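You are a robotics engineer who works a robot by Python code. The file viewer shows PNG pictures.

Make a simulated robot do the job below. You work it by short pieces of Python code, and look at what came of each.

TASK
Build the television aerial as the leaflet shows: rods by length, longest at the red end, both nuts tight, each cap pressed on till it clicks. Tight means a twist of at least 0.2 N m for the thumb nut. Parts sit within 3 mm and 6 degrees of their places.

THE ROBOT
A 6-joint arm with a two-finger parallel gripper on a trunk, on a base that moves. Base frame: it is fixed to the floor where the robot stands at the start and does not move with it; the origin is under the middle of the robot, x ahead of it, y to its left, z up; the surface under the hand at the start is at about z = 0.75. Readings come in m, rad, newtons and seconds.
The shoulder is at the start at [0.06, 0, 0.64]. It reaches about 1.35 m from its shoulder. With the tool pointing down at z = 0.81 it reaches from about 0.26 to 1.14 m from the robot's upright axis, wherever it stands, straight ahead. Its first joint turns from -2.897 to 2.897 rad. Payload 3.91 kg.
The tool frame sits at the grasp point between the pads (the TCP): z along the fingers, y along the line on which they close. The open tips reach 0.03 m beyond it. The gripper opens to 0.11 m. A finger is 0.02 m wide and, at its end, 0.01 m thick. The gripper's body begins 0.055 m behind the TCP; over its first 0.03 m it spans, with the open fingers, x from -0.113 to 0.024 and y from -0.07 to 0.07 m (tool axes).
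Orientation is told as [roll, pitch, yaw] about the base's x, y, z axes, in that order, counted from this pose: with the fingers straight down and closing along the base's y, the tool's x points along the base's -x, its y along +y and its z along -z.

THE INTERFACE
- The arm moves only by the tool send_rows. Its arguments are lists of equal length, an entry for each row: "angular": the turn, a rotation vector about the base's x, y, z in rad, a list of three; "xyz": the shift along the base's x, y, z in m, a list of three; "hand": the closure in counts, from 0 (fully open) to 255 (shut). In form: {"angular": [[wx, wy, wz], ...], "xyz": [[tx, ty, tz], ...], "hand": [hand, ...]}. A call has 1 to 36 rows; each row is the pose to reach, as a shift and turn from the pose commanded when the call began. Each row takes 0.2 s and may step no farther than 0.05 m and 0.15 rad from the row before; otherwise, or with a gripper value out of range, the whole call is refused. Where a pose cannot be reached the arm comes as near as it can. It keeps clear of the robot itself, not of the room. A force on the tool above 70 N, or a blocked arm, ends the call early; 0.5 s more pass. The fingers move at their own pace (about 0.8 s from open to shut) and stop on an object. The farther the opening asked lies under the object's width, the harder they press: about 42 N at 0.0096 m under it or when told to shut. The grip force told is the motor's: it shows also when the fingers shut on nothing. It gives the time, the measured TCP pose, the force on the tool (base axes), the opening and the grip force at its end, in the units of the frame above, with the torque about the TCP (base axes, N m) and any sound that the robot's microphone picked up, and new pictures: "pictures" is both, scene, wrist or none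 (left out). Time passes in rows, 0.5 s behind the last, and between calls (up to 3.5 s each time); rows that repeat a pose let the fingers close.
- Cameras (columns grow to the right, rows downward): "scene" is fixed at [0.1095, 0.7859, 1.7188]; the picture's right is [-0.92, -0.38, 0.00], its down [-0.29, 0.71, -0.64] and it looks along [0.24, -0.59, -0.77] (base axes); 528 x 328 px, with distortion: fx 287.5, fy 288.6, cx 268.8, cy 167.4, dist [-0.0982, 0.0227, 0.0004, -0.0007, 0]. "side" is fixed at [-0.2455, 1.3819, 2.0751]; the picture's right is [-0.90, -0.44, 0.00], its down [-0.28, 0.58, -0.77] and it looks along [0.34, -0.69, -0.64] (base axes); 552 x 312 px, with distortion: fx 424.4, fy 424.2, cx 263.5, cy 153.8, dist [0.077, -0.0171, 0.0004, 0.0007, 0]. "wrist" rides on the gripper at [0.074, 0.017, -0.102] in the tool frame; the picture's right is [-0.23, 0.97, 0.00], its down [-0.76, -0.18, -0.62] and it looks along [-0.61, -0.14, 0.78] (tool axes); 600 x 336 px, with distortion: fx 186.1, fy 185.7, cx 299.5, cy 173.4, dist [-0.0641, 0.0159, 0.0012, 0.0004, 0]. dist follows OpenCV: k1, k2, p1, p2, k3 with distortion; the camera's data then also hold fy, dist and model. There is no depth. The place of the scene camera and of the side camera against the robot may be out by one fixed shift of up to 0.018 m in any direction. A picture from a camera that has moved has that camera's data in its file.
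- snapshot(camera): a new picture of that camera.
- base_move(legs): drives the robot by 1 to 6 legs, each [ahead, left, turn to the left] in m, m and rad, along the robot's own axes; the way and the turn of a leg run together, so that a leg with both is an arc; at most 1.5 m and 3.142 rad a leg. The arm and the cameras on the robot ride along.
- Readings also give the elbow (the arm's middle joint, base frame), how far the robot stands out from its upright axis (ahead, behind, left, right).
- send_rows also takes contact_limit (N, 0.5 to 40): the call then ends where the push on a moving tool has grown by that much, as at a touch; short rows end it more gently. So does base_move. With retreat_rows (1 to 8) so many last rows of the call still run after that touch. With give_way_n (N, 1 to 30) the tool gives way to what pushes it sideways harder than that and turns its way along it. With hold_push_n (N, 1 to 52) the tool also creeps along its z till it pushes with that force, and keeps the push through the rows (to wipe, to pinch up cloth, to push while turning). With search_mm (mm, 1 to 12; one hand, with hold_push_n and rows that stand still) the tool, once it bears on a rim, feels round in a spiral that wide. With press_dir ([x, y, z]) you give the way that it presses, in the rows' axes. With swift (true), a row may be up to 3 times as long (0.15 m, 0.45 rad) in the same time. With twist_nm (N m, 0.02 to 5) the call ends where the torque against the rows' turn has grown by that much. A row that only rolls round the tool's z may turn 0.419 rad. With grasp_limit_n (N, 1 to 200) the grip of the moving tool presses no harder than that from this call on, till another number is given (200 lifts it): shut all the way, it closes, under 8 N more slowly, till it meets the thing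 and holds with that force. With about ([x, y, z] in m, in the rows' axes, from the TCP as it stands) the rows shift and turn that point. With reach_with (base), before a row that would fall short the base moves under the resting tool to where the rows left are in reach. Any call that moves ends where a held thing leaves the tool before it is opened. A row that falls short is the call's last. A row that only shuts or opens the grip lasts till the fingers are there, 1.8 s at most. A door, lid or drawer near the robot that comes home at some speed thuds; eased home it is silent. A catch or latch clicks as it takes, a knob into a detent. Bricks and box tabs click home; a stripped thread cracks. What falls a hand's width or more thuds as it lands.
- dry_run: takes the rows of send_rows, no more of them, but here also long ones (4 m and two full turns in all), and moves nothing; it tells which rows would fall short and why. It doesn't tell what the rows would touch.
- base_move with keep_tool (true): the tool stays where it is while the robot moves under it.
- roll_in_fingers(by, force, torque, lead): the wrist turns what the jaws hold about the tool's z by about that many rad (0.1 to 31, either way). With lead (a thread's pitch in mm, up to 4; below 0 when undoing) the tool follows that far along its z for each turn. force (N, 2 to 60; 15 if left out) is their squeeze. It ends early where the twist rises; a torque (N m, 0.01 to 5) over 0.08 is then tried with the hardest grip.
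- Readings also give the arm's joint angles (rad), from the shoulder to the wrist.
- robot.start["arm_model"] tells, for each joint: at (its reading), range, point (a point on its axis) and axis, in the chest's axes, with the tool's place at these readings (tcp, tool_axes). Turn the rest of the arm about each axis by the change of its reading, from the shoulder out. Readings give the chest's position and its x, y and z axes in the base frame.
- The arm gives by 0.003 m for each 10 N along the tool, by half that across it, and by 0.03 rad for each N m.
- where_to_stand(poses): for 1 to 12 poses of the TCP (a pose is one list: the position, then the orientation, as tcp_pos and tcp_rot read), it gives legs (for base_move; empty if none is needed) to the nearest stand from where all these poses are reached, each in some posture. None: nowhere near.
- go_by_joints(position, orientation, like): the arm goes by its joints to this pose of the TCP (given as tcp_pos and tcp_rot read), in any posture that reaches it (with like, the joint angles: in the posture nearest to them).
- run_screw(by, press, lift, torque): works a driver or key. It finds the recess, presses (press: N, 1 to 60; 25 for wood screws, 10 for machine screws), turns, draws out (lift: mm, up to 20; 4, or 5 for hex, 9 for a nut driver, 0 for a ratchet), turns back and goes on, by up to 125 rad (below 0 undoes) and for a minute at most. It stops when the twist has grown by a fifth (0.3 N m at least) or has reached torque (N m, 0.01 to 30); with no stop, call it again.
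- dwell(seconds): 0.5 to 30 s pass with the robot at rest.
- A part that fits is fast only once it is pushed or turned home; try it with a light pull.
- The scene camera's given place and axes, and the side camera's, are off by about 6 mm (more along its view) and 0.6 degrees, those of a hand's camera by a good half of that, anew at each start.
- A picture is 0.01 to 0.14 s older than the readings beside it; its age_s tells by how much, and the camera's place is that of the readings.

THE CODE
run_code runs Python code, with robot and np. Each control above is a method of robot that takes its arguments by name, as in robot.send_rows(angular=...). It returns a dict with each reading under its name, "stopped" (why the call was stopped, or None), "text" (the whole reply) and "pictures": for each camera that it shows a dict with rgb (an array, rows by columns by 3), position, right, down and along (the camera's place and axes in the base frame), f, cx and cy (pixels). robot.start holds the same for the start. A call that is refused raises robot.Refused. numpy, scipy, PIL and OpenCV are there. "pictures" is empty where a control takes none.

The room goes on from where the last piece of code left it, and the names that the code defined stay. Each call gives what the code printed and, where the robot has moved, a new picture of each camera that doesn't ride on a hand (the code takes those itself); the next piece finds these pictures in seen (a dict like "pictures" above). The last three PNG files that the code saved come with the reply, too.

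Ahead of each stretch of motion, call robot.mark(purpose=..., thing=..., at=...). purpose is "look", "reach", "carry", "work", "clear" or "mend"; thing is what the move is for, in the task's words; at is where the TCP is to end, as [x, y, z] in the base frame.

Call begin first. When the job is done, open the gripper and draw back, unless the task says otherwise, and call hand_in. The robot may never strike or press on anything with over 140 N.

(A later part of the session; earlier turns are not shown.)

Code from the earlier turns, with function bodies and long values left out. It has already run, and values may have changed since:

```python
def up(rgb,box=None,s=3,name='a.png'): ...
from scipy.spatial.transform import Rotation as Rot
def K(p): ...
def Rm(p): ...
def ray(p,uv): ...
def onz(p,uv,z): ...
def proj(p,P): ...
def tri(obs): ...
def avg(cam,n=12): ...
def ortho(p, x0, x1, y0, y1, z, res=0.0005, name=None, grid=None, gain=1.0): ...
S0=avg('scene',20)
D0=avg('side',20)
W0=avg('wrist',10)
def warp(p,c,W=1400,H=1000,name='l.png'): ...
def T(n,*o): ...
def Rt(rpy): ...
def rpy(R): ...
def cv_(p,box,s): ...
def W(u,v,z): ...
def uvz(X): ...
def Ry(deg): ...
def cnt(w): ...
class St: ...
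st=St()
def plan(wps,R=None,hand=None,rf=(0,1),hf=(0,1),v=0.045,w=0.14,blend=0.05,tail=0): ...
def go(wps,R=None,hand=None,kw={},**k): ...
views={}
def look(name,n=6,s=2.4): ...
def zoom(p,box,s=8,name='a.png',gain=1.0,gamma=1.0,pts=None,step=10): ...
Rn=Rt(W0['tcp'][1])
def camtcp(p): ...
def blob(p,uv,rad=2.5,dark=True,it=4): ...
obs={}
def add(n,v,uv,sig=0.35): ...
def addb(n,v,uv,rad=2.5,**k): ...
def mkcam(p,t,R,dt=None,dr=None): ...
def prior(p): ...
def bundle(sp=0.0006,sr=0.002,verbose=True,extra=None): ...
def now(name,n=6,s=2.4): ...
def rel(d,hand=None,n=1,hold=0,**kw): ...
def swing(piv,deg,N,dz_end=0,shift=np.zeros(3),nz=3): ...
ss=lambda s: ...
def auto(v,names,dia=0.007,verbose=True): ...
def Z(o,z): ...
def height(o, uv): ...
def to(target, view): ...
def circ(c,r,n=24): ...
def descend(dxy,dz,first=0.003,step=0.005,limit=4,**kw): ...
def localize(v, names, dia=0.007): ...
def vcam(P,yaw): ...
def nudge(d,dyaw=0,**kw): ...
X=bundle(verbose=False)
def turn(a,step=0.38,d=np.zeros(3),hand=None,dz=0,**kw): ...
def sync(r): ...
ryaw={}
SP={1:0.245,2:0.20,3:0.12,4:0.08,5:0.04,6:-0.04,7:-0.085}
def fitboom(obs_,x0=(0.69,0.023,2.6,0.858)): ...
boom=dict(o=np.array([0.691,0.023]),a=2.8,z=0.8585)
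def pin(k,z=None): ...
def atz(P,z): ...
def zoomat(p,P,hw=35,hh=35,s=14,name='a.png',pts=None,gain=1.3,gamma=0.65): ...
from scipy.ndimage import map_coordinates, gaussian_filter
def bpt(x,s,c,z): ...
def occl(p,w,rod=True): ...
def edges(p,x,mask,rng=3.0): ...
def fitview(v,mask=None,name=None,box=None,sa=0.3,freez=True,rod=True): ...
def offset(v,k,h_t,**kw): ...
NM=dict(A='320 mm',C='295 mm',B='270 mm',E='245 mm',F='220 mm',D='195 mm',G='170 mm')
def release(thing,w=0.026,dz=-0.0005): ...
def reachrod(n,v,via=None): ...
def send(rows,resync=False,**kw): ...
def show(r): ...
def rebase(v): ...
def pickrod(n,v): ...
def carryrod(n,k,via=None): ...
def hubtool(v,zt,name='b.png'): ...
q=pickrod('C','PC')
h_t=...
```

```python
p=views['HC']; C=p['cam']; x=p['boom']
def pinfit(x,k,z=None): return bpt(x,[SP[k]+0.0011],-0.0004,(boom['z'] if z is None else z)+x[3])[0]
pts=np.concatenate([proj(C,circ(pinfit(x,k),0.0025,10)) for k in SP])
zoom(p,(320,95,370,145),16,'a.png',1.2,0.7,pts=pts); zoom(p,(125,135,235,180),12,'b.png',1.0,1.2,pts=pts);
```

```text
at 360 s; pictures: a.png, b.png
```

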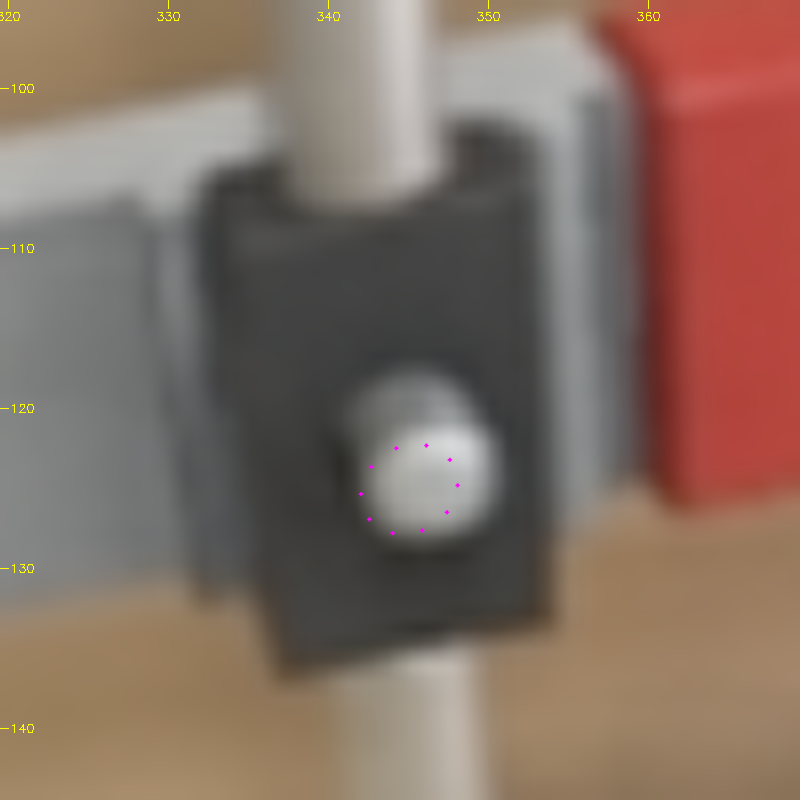

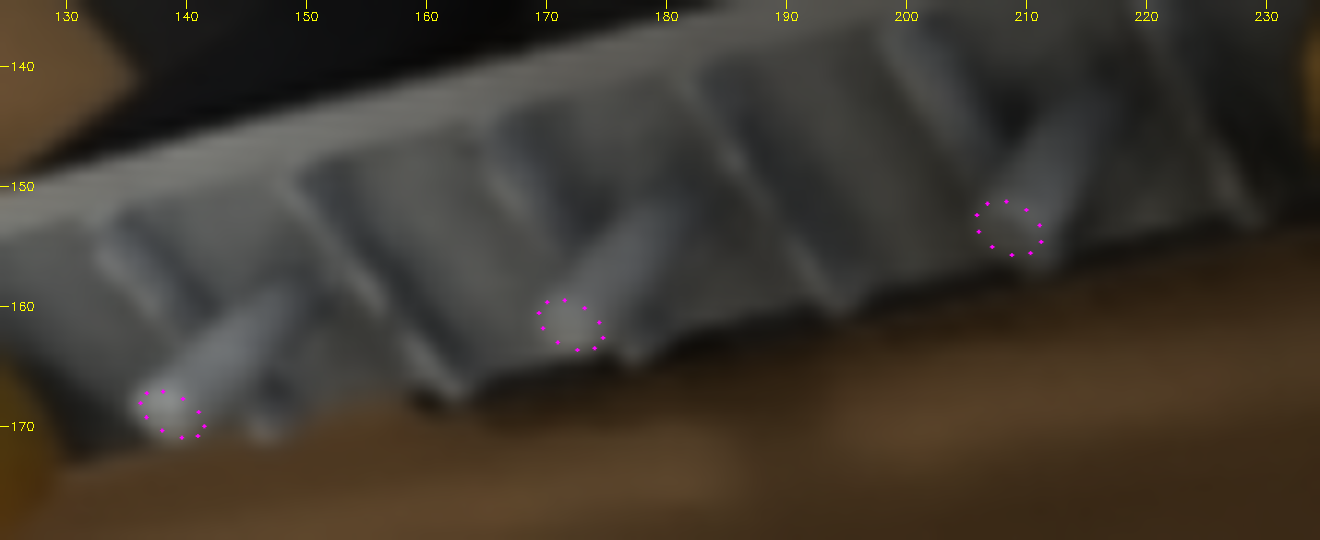

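```python
boom['z']=0.860; boom['ds']=0.0016; boom['dc']=0.0
def pinfit(x,k,z=None): return bpt(x,[SP[k]+boom['ds']],boom['dc'],(boom['z'] if z is None else z)+x[3])[0]
def offset(v,k,h_t,**kw):
    x=fitview(v,**kw); t,R=views[v]['pose']; Pn=pinfit(x,k); H=t+R@h_t
    dy=np.radians(x[2]-14)-rpy(R)[2]; d_=Pn-H
    print('  to go: u,v,z mm',np.round(uvz(d_)*1e3,1),'yaw mrad',round(dy*1e3,1)); return d_,dy
r=descend(W(0.0007,0.0006,0),0.032,first=0.004,step=0.003,limit=8)
p=now('HC2'); d_,dy=offset('HC2',2,h_t)
```

```text
t 361.7 STOP uvz [0.6826 0.2211 0.895 ] rpy [0.003, 0.001, -0.195] d [-0.2 -1.4 23. ] Fuv [0.8 0.6 2.1] T [0.02, -0.01, -0.04] w 0.0149 g 42.0
   >> stopped in row 7: the force on the tool changed by as much as was asked; the commanded pose now lies on the row's line, as far along as the 
HC2 settled uvz [0.6837 0.2203 0.8941] rpy [ 0.0006  0.0002 -0.1959] -cmd mm [ 1.1 -0.8 -0.9] rot mrad [0.6 0.1 0.5]
HC2 fit [ 0.693   0.0206  2.6381 -0.001 ] {'near': (105, 0.14), 'far': (51, -0.41), 'nut0': (45, -0.04), 'nut1': (28, -0.59)} rms 0.27
  to go: u,v,z mm [-0.3  1.8  0.3] yaw mrad -2.4
at 362 s; pictures: scene, side, w.png
```

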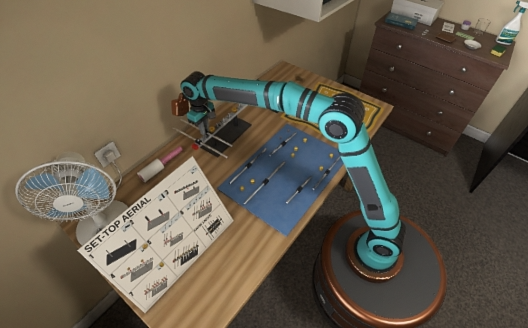

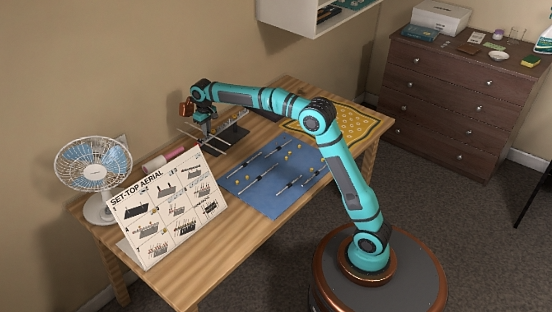

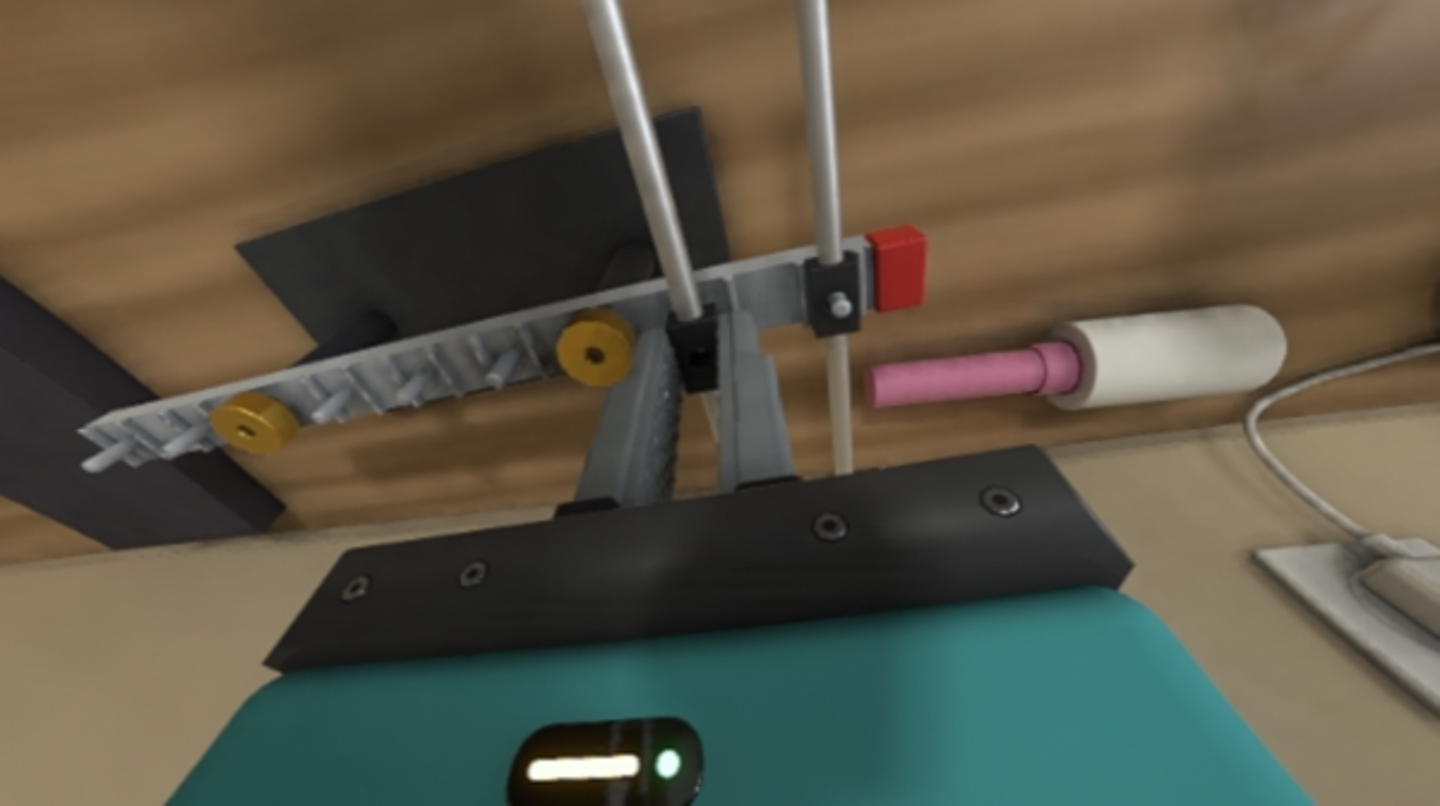

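```python
def slide_on(d_,dz,limit=8,lift=0.0004):
    d_=atz(d_,0); n=int(np.ceil(dz/0.003))
    xyz=[(d_+[0,0,lift]).tolist()]*2+[(d_-[0,0,dz*(i+1)/n]).tolist() for i in range(n)]
    return send(dict(angular=[[0,0,0]]*len(xyz),xyz=xyz,hand=[st.hand]*len(xyz)),contact_limit=limit)
r=slide_on(W(-0.0002,0.0018,0),0.023)
p=now('HC3'); d_,dy=offset('HC3',2,h_t)
```

```text
t 364.6 STOP uvz [0.6828 0.2233 0.8759] rpy [-0.001, 0.004, -0.193] d [0.4 0.4 3.9] Fuv [-4.3 -0.7  0.7] T [-0.02, 0.1, -0.01] w 0.0149 g 42.5
   >> stopped in row 10: the force on the tool changed by as much as was asked; the commanded pose now lies on the row's line, as far along as the
HC3 settled uvz [0.683  0.2226 0.8756] rpy [-0.0001  0.002  -0.1955] -cmd mm [ 0.3 -0.7 -0.3] rot mrad [0.3 2.  0.9]
HC3 fit [0.6923 0.022  2.6642 0.0002] {'near': (104, 0.15), 'far': (49, 0.15), 'nut0': (42, -0.54), 'nut1': (27, 0.22)} rms 0.25
  to go: u,v,z mm [-0.3  1.  20.1] yaw mrad -2.4
at 365 s; pictures: scene, side, w.png
```

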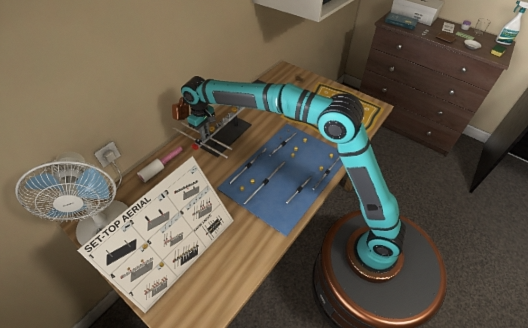

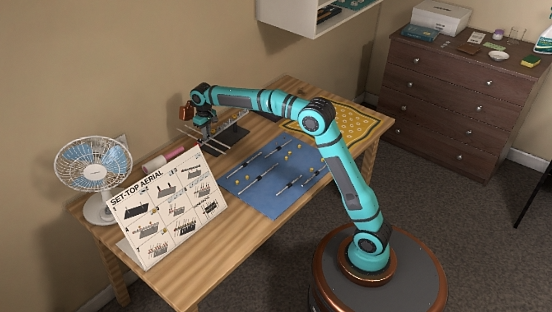

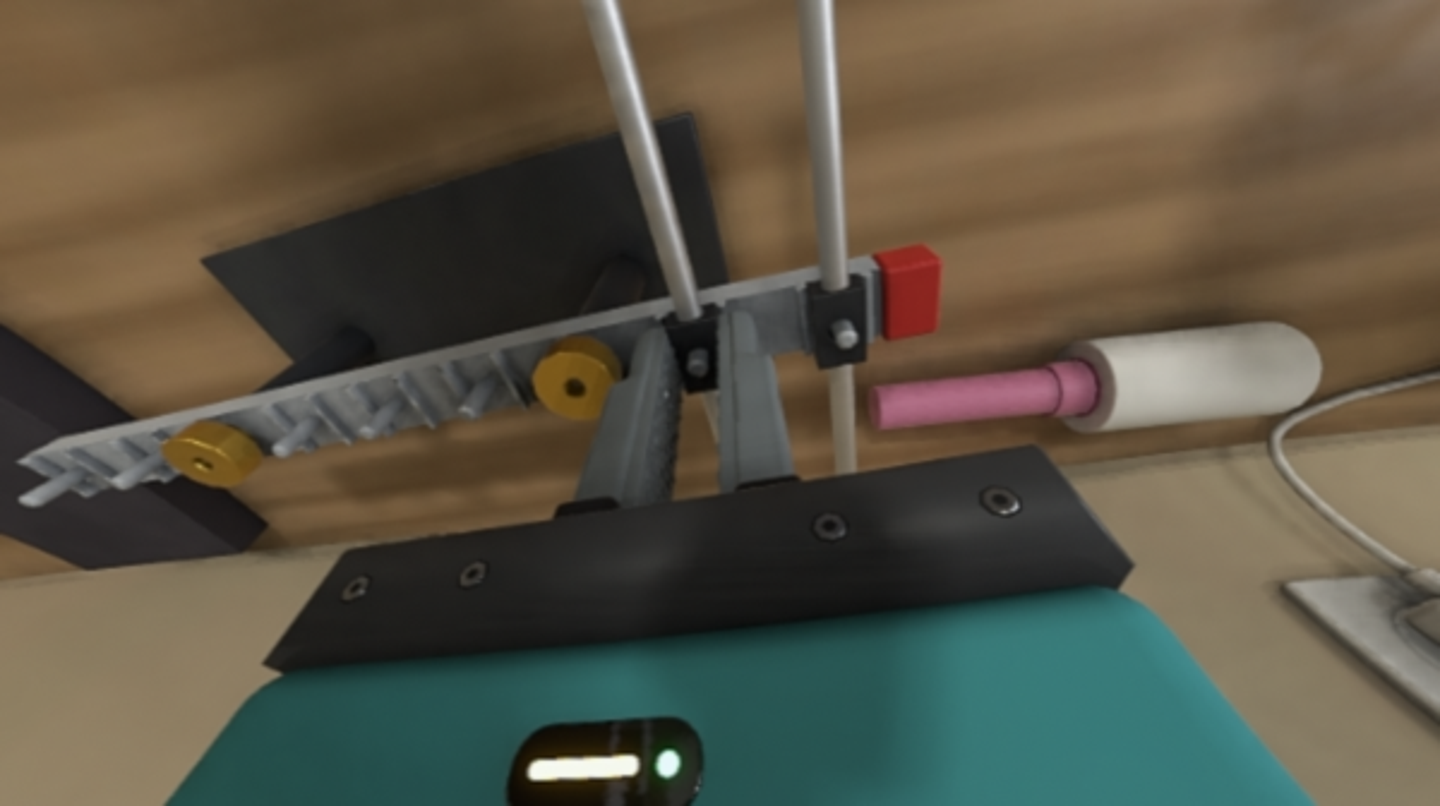

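```python
boom['ds']=0.0011; boom.update(o=np.array([0.692,0.0218]),a=2.7)
release('rod 295 mm')
p=reachrod('B','PB')
localize('PB',['hubB','hubE','hubG'])
```

```text
t 365.8  uvz [0.6826 0.2244 0.875 ] rpy [-0.001, 0.002, -0.193] d [-0.2  1.1 -0.4] Fuv [ 0.7  0.9 -0.1] T [0.0, 0.02, -0.01] w 0.0258 g 0.1
t 369.5  uvz [0.3646 0.2181 0.8247] rpy [-0.003, 0.004, 1.328] d [ 1.2  1.7 -0.3] Fuv [-0.8  0.  -0.4] T [-0.02, 0.01, -0.02] w 0.0258 g 0.1
PB settled uvz [0.364  0.2189 0.8243] rpy [-0.0063  0.0034  1.3261] -cmd mm [ 0.6  2.5 -0.7] rot mrad [-4.8 -5.3 -0.7]
loc PB [0.3644 0.218  0.825 ] [ 0.1 -1.   0.7 -0.2 -0.1  0.5] res [-0.   0.2 -0.1 -0.1 -0.  -0.1]
at 370 s; pictures: scene, side, w.png
```

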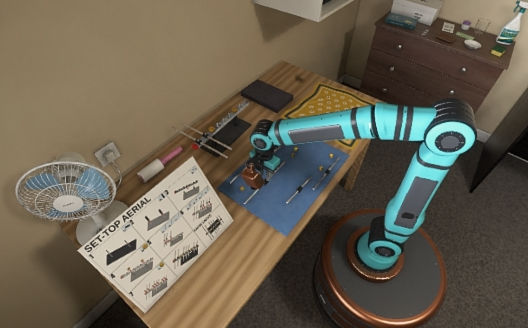

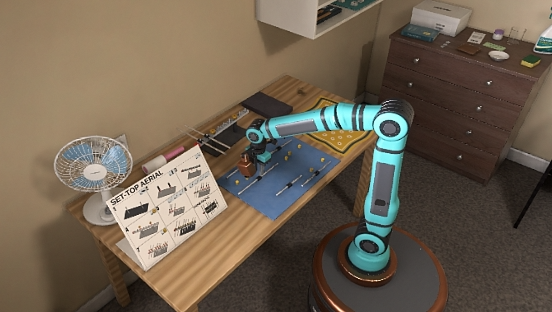

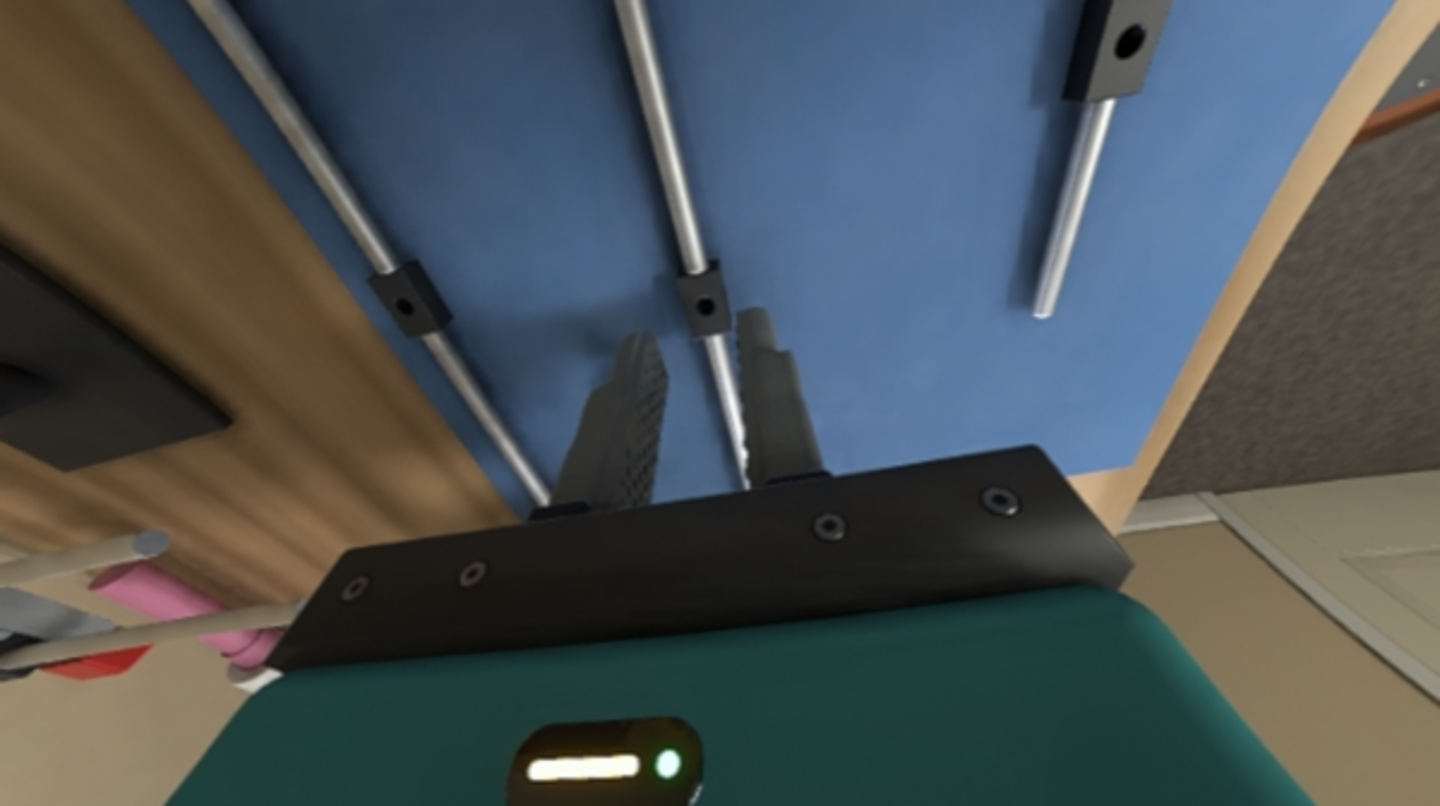

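```python
def rod_to_hover(n,k,v,via=None):
    global h_t,d_,dy
    q=pickrod(n,v)
    assert 0.012<st.r['gripper_width']<0.018
    p=carryrod(n,k,via)
    h_t=hubtool('H'+n,q['zt']); d_,dy=offset('H'+n,k,h_t)
    assert np.linalg.norm(d_[:2])<0.007 and -0.014<d_[2]<-0.004
    nudge(atz(d_*0.85,d_[2]+0.0035),dy*0.7)
    p=now('H'+n+'2'); d_,dy=offset('H'+n+'2',k,h_t)
    x=p['boom']; pts=np.concatenate([proj(p['cam'],circ(pinfit(x,j),0.003,10)) for j in SP])
    zoom(p,(180,95,420,185),6,'a.png',1.2,0.8,pts=pts)
rod_to_hover('B',3,'PB')
```

```text
hub [0.3633 0.2158 0.7683]
t 370.7  uvz [0.3638 0.2153 0.7926] rpy [0.002, -0.004, 1.328] d [ 0.6 -0.5  0.6] Fuv [-0.2 -0.6 -0.2] T [0.01, -0.01, 0.0] w 0.0258 g 0.0
t 371.5  uvz [0.3637 0.215  0.7921] rpy [0.004, -0.004, 1.328] d [ 0.4 -0.8  0.1] Fuv [0.5 0.3 0.1] T [-0.01, -0.04, -0.01] w 0.0147 g 41.7
   >> mean force: [0.13, 0.06, 0.28]
GB settled uvz [0.3635 0.215  0.7915] rpy [ 0.0029 -0.0041  1.3263] -cmd mm [ 0.3 -0.8 -0.5] rot mrad [ 4.7  1.8 -0.5]
t 375.5  uvz [0.6855 0.1409 0.9035] rpy [0.004, 0.001, -0.196] d [-0.9 -0.8 -0.5] Fuv [-1.1 -0.3 -1.3] T [0.01, -0.02, 0.02] w 0.0147 g 42.2
HB settled uvz [0.6864 0.1411 0.9028] rpy [ 0.0015  0.0029 -0.1979] -cmd mm [ 0.  -0.6 -1.2] rot mrad [ 2.1  2.6 -0.7]
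hub far -0.0137 near 0.0124 centre -0.001 zt 0.0235
HB fit [0.6926 0.0217 2.6797 0.0001] {'near': (100, 0.05), 'far': (57, -0.4), 'nut0': (46, 0.17), 'nut1': (43, 0.27)} rms 0.23
  to go: u,v,z mm [-0.3  1.7 -7.2] yaw mrad 0.3
t 376.1  uvz [0.686  0.1429 0.9009] rpy [0.004, 0.001, -0.196] d [-0.1 -0.2  0.6] Fuv [-0.5  0.2 -0.5] T [0.01, -0.01, -0.01] w 0.0147 g 41.4
HB2 settled uvz [0.6854 0.1416 0.9   ] rpy [ 0.0011  0.0032 -0.1969] -cmd mm [-0.7 -1.5 -0.3] rot mrad [1.7 2.9 0.1]
HB2 fit [0.6918 0.0209 2.7145 0.0001] {'near': (101, 0.09), 'far': (60, -0.38), 'nut0': (46, -0.06), 'nut1': (45, 0.33)} rms 0.21
  to go: u,v,z mm [-0.2  0.4 -4.4] yaw mrad -0.1
at 376 s; pictures: scene, side, b.png, w.png, a.png
```

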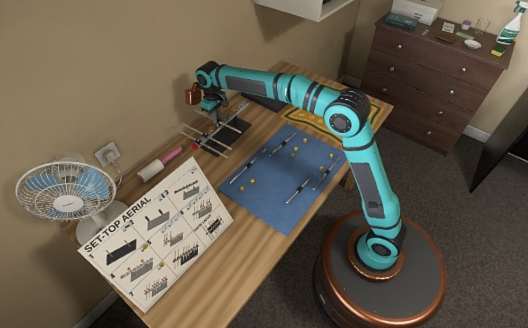

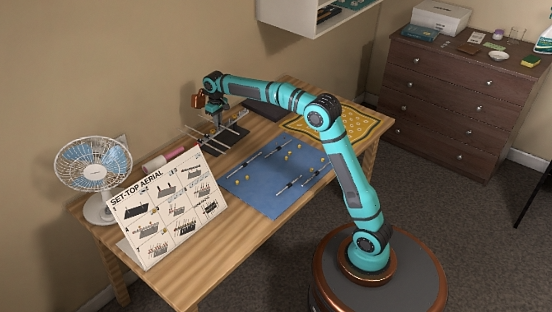

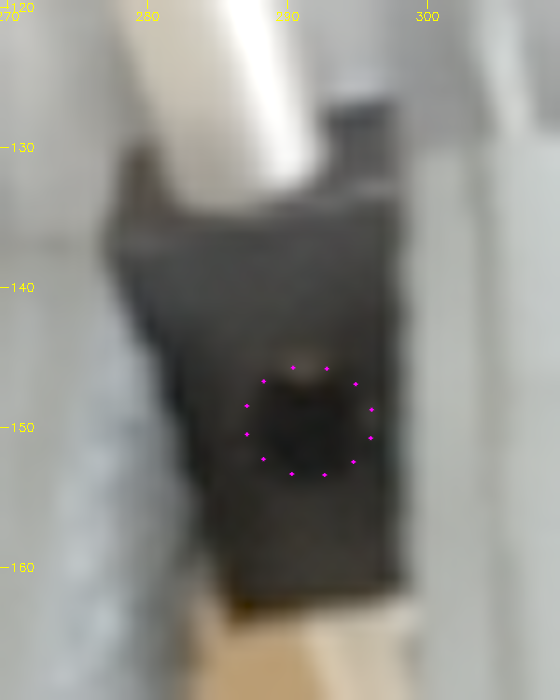

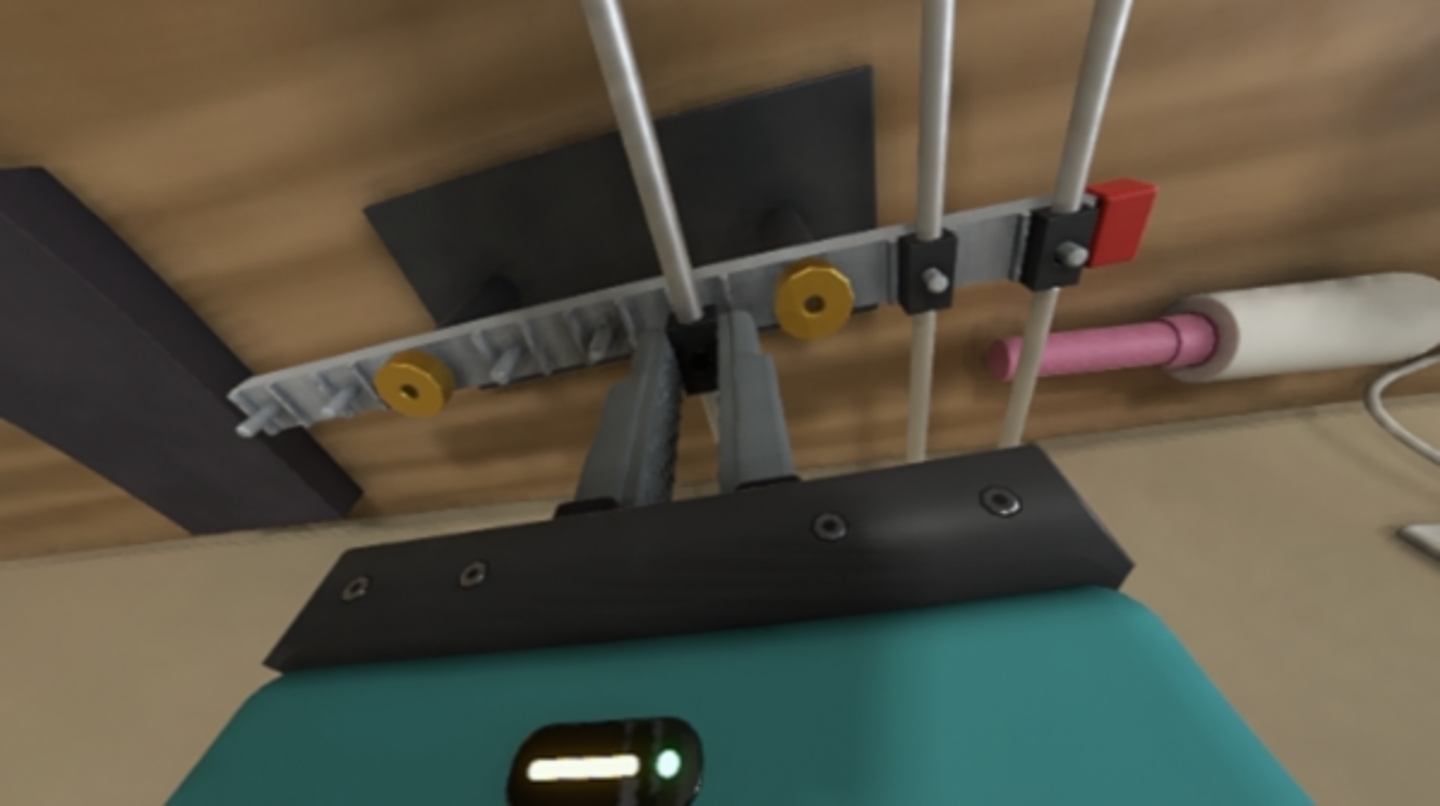

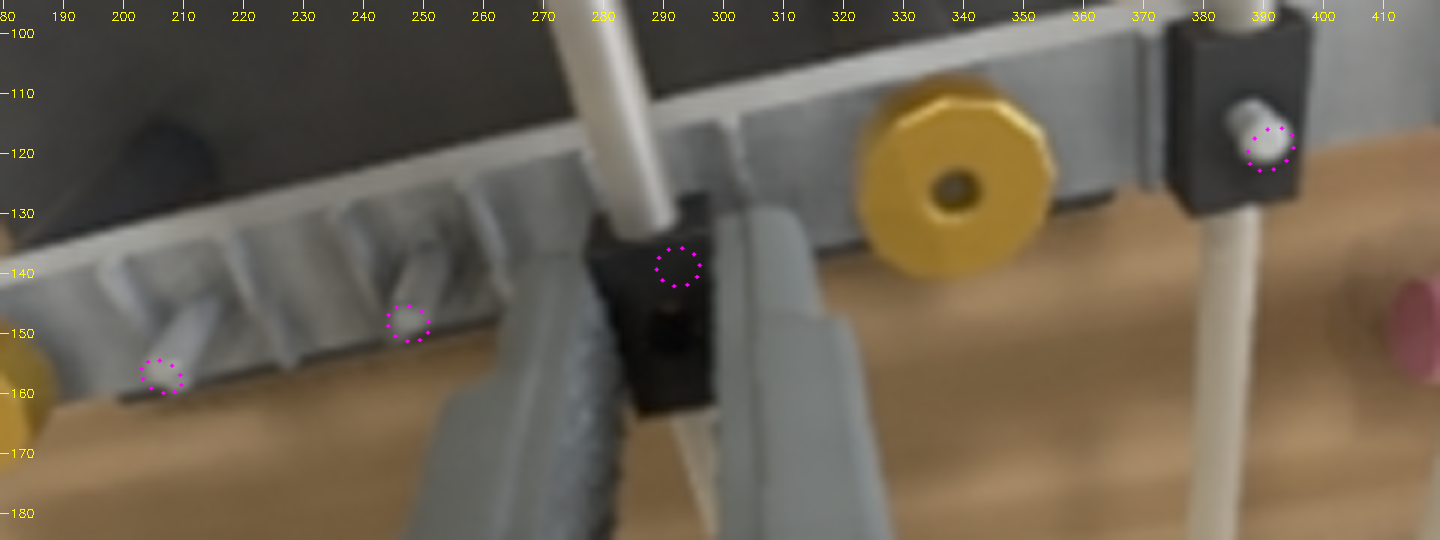

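```python
boom['ds']=0.0008; boom['z']=0.8595
r=descend(W(-0.0003,0.0001,0),0.028,first=0.002,step=0.003,limit=8)
p=now('HB3'); d_,dy=offset('HB3',3,h_t)
```

```text
t 379.3 STOP uvz [0.685  0.1415 0.8759] rpy [0.006, 0.001, -0.196] d [-0.8 -1.7  3.6] Fuv [-0.7  3.   1.5] T [0.06, -0.01, 0.03] w 0.0147 g 42.1
   >> stopped in row 11: the force on the tool changed by as much as was asked; the commanded pose now lies on the row's line, as far along as the
HB3 settled uvz [0.6865 0.1416 0.8771] rpy [ 0.0051  0.003  -0.1979] -cmd mm [1.5 0.1 1.2] rot mrad [ 5.6  1.9 -0.9]
HB3 fit [0.6928 0.0212 2.5834 0.0008] {'near': (99, 0.31), 'far': (45, 0.22), 'nut0': (46, 0.04), 'nut1': (43, 0.22)} rms 0.31
  to go: u,v,z mm [-0.   0.3 18.8] yaw mrad -1.4
at 379 s; pictures: scene, side, w.png
```

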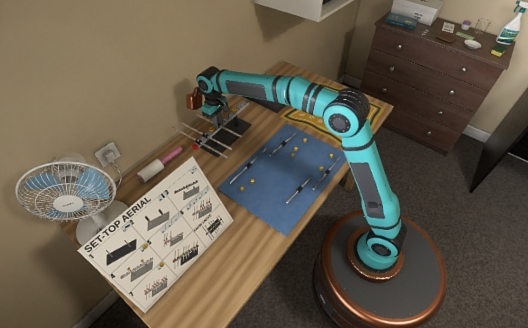

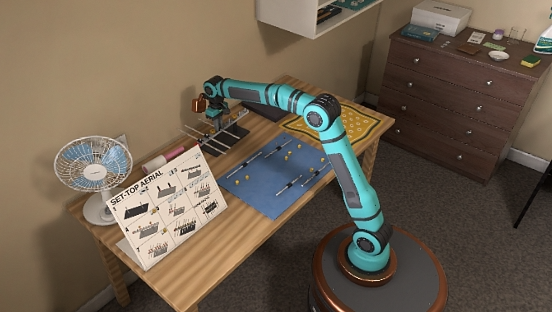

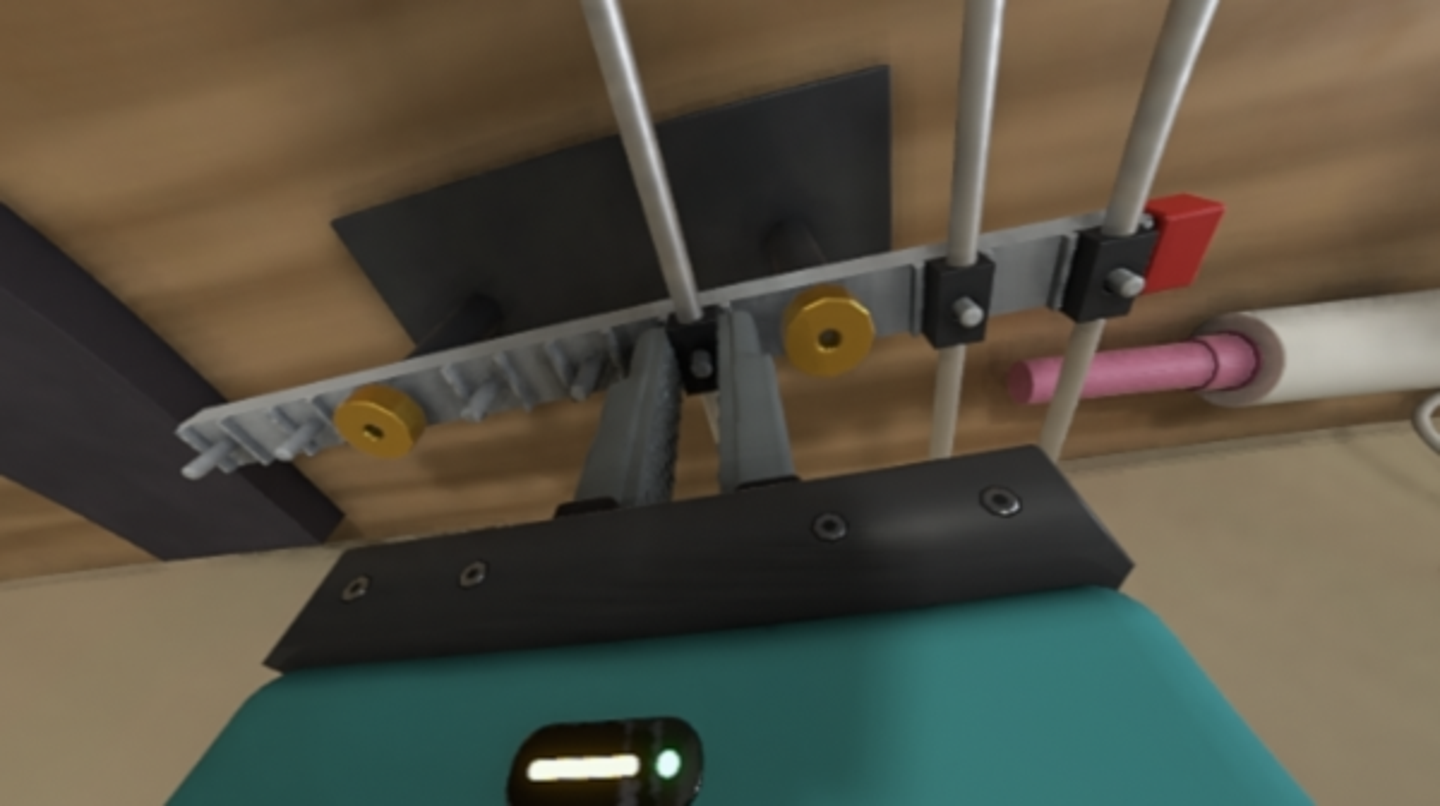

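```python
CT=mkcam(W0,np.zeros(3),np.eye(3)); f=cv_(CT,(0,0),2.4)
lo=[onz(CT,f(*q)[1],-0.055)[0] for q in [(345,549),(1035,445)]]; print(lo)
def onx(o,x): d=ray(o[0],o[1])[0]; return o[0]['position']+d*(x-o[0]['position'][0])/d[0]
xr=(lo[0][0]+lo[1][0])/2
print([onx(f(*q),xr) for q in [(264,663),(1134,566)]])
print([onx(f(*q),0.024) for q in [(280,680),(1110,588),(165,806),(1320,806)]])
C=views['PB']['cam']; f=cv_(C,(0,0),2.4); print('tip',height(f(150,543),[0.5353,0.2155]),Z(f(150,543),0.846))
ortho(seen['scene'],0.42,0.92,-0.2,0.32,0.846,0.0005,'o1.png',0.05);
```

```text
[array([ 0.0227, -0.0549, -0.055 ]), array([ 0.0223,  0.0546, -0.055 ])]
[array([ 0.0225, -0.0546, -0.0737]), array([ 0.0225,  0.0547, -0.0738])]
[array([ 0.024 , -0.0473, -0.0769]), array([ 0.024 ,  0.0502, -0.0764]), array([ 0.024 , -0.0506, -0.0888]), array([ 0.024 ,  0.0527, -0.0925])]
tip [0.5351 0.2159 0.8485] [0.5415 0.2182 0.846 ]
at 379 s; pictures: o1.png
```

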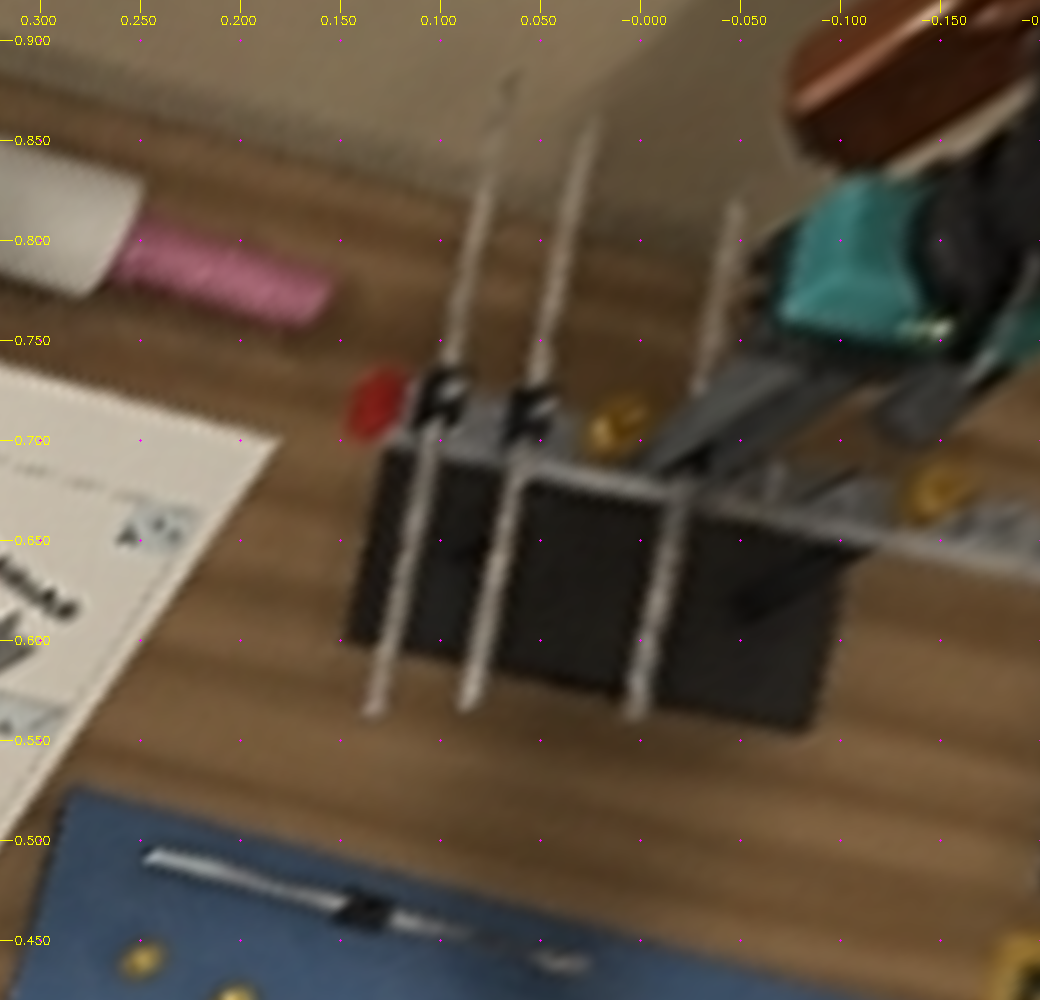

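```python
P_,r_=tri([(S0,[257,27]),(D0,[257.7,43.5])]); print('motor in tool',Rn.T@(P_-np.array(W0['tcp'][0])))
release('rod 270 mm')
p=reachrod('E','PE',via=[atz(X['hubE']+W(-0.002,-0.002,0),0.92)])
localize('PE',['hubE'])
```

```text
motor in tool [-0.0743  0.0476 -0.0849]
t 380.7  uvz [0.6855 0.1443 0.8746] rpy [-0.001, 0.0, -0.194] d [ 0.5  2.8 -0.8] Fuv [ 0.8 -0.5  0.8] T [0.01, 0.0, 0.02] w 0.0259 g 0.0
t 384.9  uvz [0.4753 0.1893 0.8242] rpy [0.001, -0.001, 1.328] d [-0.  -0.3 -0.8] Fuv [-0.3  0.5  0.2] T [-0.02, 0.03, -0.01] w 0.0259 g 0.0
PE settled uvz [0.4738 0.1908 0.8238] rpy [ 0.0017 -0.002   1.326 ] -cmd mm [-1.5  1.2 -1.2] rot mrad [ 2.4  1.2 -2.2]
loc PE [0.4753 0.1904 0.8238] [ 1.3 -0.8  0.  -0.2 -0.3  0. ] res [-0.2 -0. ]
at 385 s; pictures: scene, side, w.png
```

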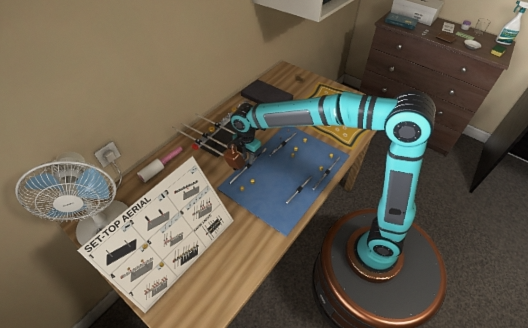

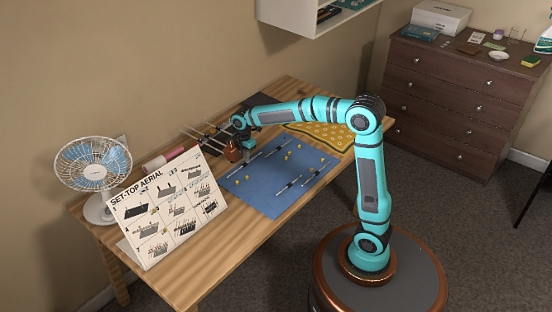

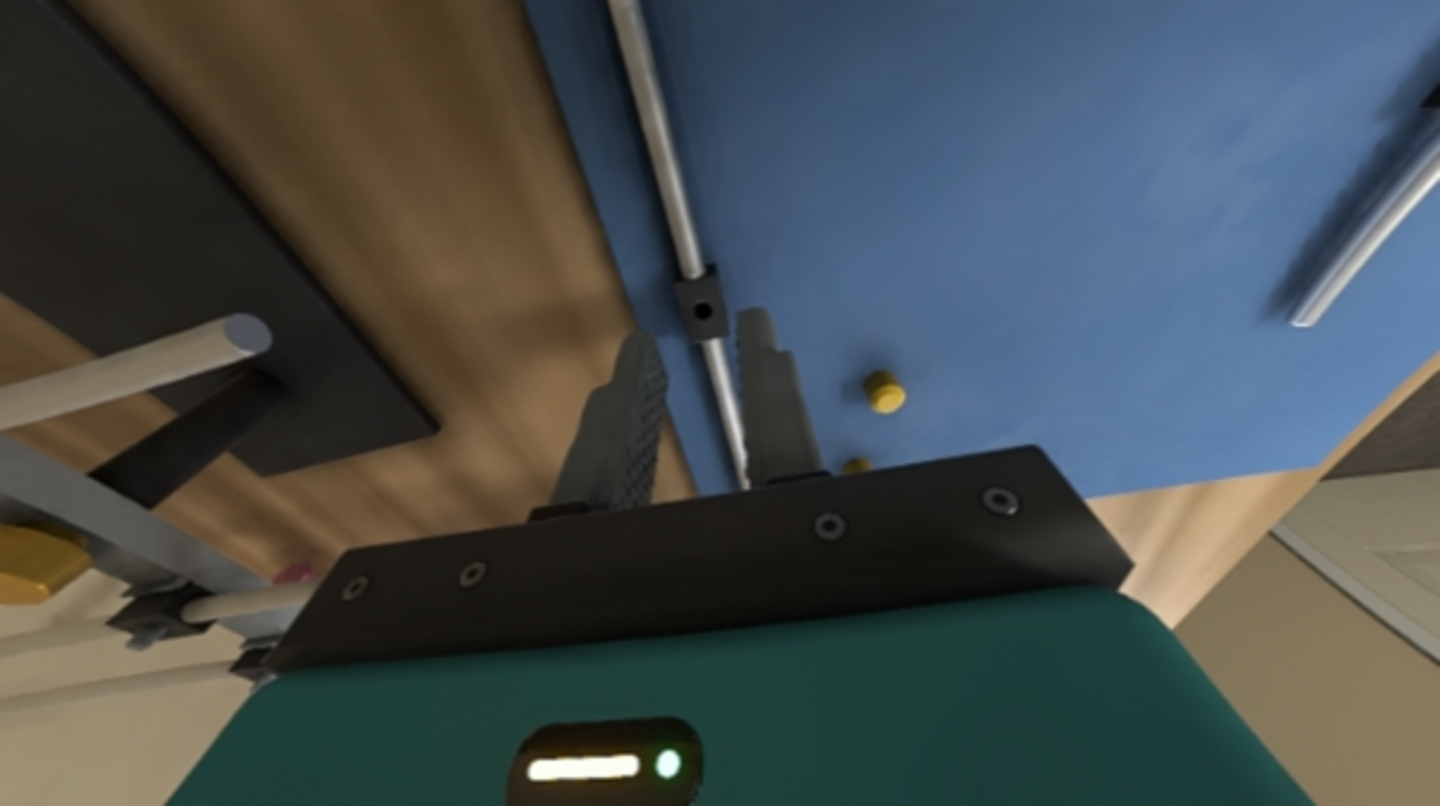

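```python
def pickrod(n,v,bias=np.zeros(3),kw={}):
    p=views[v]; rebase(v)
    tg=onz(p['cam'],obs['hub'+n][v][0]+[0,-0.4],0.7683)[0]+bias; print('hub',uvz(tg)); tg[2]=0.792
    r=go([tg],Ry(ryaw[n]),v=0.025,kw=kw); assert not r['stopped']
    rel([0,0,0],255,1,1)
    q=now('G'+n); q['zt']=(q['pose'][0][2]+st.r['tcp_pos'][2])/2-0.7683; return q
def carryrod(n,k,via=None,rf=(0.15,0.8)):
    robot.mark(purpose='carry',thing='rod %s onto pin %d from the red end'%(NM[n],k),at=pin(k,0.8755).tolist())
    wp=[atz(st.P,0.935)]+(via or [])+[pin(k,0.937),pin(k,0.905)]
    go(wp,Ry(-14+boom['a']),blend=0.045,rf=rf)
    return now('H'+n)
def rod_to_hover(n,k,v,rf=(0.15,0.8),**kw):
    global h_t,d_,dy
    q=pickrod(n,v,**kw)
    assert 0.012<st.r['gripper_width']<0.018
    p=carryrod(n,k,None,rf)
    h_t=hubtool('H'+n,q['zt']); d_,dy=offset('H'+n,k,h_t)
    assert np.linalg.norm(d_[:2])<0.007 and -0.015<d_[2]<-0.004
    nudge(atz(d_*0.85,d_[2]+0.0035),dy*0.7)
    p=now('H'+n+'2'); d_,dy=offset('H'+n+'2',k,h_t)
    x=p['boom']; pts=np.concatenate([proj(p['cam'],circ(pinfit(x,j),0.003,10)) for j in SP])
    zoom(p,(180,95,420,185),6,'a.png',1.2,0.8,pts=pts)
rod_to_hover('E',4,'PE',rf=(0.27,0.88),bias=W(-0.001,-0.0015,0),kw=dict(contact_limit=4))
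```

```text
hub [0.474  0.1879 0.7683]
t 386.9  uvz [0.4728 0.1866 0.7916] rpy [0.001, -0.001, 1.328] d [-1.2 -1.2 -0.4] Fuv [ 0.   0.3 -0.8] T [-0.02, 0.0, 0.0] w 0.0259 g 0.0
t 387.6  uvz [0.4728 0.1861 0.7915] rpy [0.003, -0.001, 1.328] d [-1.2 -1.8 -0.5] Fuv [-0.   0.6  0.2] T [-0.03, -0.02, -0.02] w 0.0146 g 41.8
   >> mean force: [0.1, -0.16, 0.25]
GE settled uvz [0.4732 0.1872 0.7917] rpy [ 0.0028 -0.003   1.3262] -cmd mm [-0.8 -0.7 -0.3] rot mrad [ 3.6  2.  -2. ]
t 392.0  uvz [0.6881 0.0987 0.9059] rpy [0.004, 0.002, -0.191] d [-0.2 -3.   0.9] Fuv [ 0.8 -0.4 -0.2] T [0.0, 0.0, 0.0] w 0.0146 g 41.9
HE settled uvz [0.6862 0.0983 0.9059] rpy [ 0.0027  0.0021 -0.1942] -cmd mm [-2.1 -3.4  0.9] rot mrad [3.1 1.6 3. ]
hub far -0.0149 near 0.0108 centre -0.0024 zt 0.0233
HE fit [ 0.6908  0.0214  2.6784 -0.0002] {'near': (98, 0.14), 'far': (52, 0.02), 'nut0': (46, 0.19), 'nut1': (44, 0.23)} rms 0.2
  to go: u,v,z mm [ -1.4   3.7 -11.3] yaw mrad -3.4
t 392.7  uvz [0.6876 0.1029 0.898 ] rpy [0.004, 0.004, -0.191] d [ 0.6 -2.   0.8] Fuv [ 0.   0.6 -0.5] T [0.01, 0.01, 0.01] w 0.0146 g 41.7
HE2 settled uvz [0.6871 0.1026 0.8982] rpy [ 0.0034  0.003  -0.1941] -cmd mm [ 0.  -2.3  0.9] rot mrad [4.  2.2 5.5]
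HE2 fit [ 0.6923  0.0214  2.6783 -0.0004] {'near': (97, 0.17), 'far': (57, -0.22), 'nut0': (46, 0.2), 'nut1': (46, 0.25)} rms 0.26
  to go: u,v,z mm [-0.8 -0.5 -3.8] yaw mrad -3.5
at 393 s; pictures: scene, side, b.png, w.png, a.png
```

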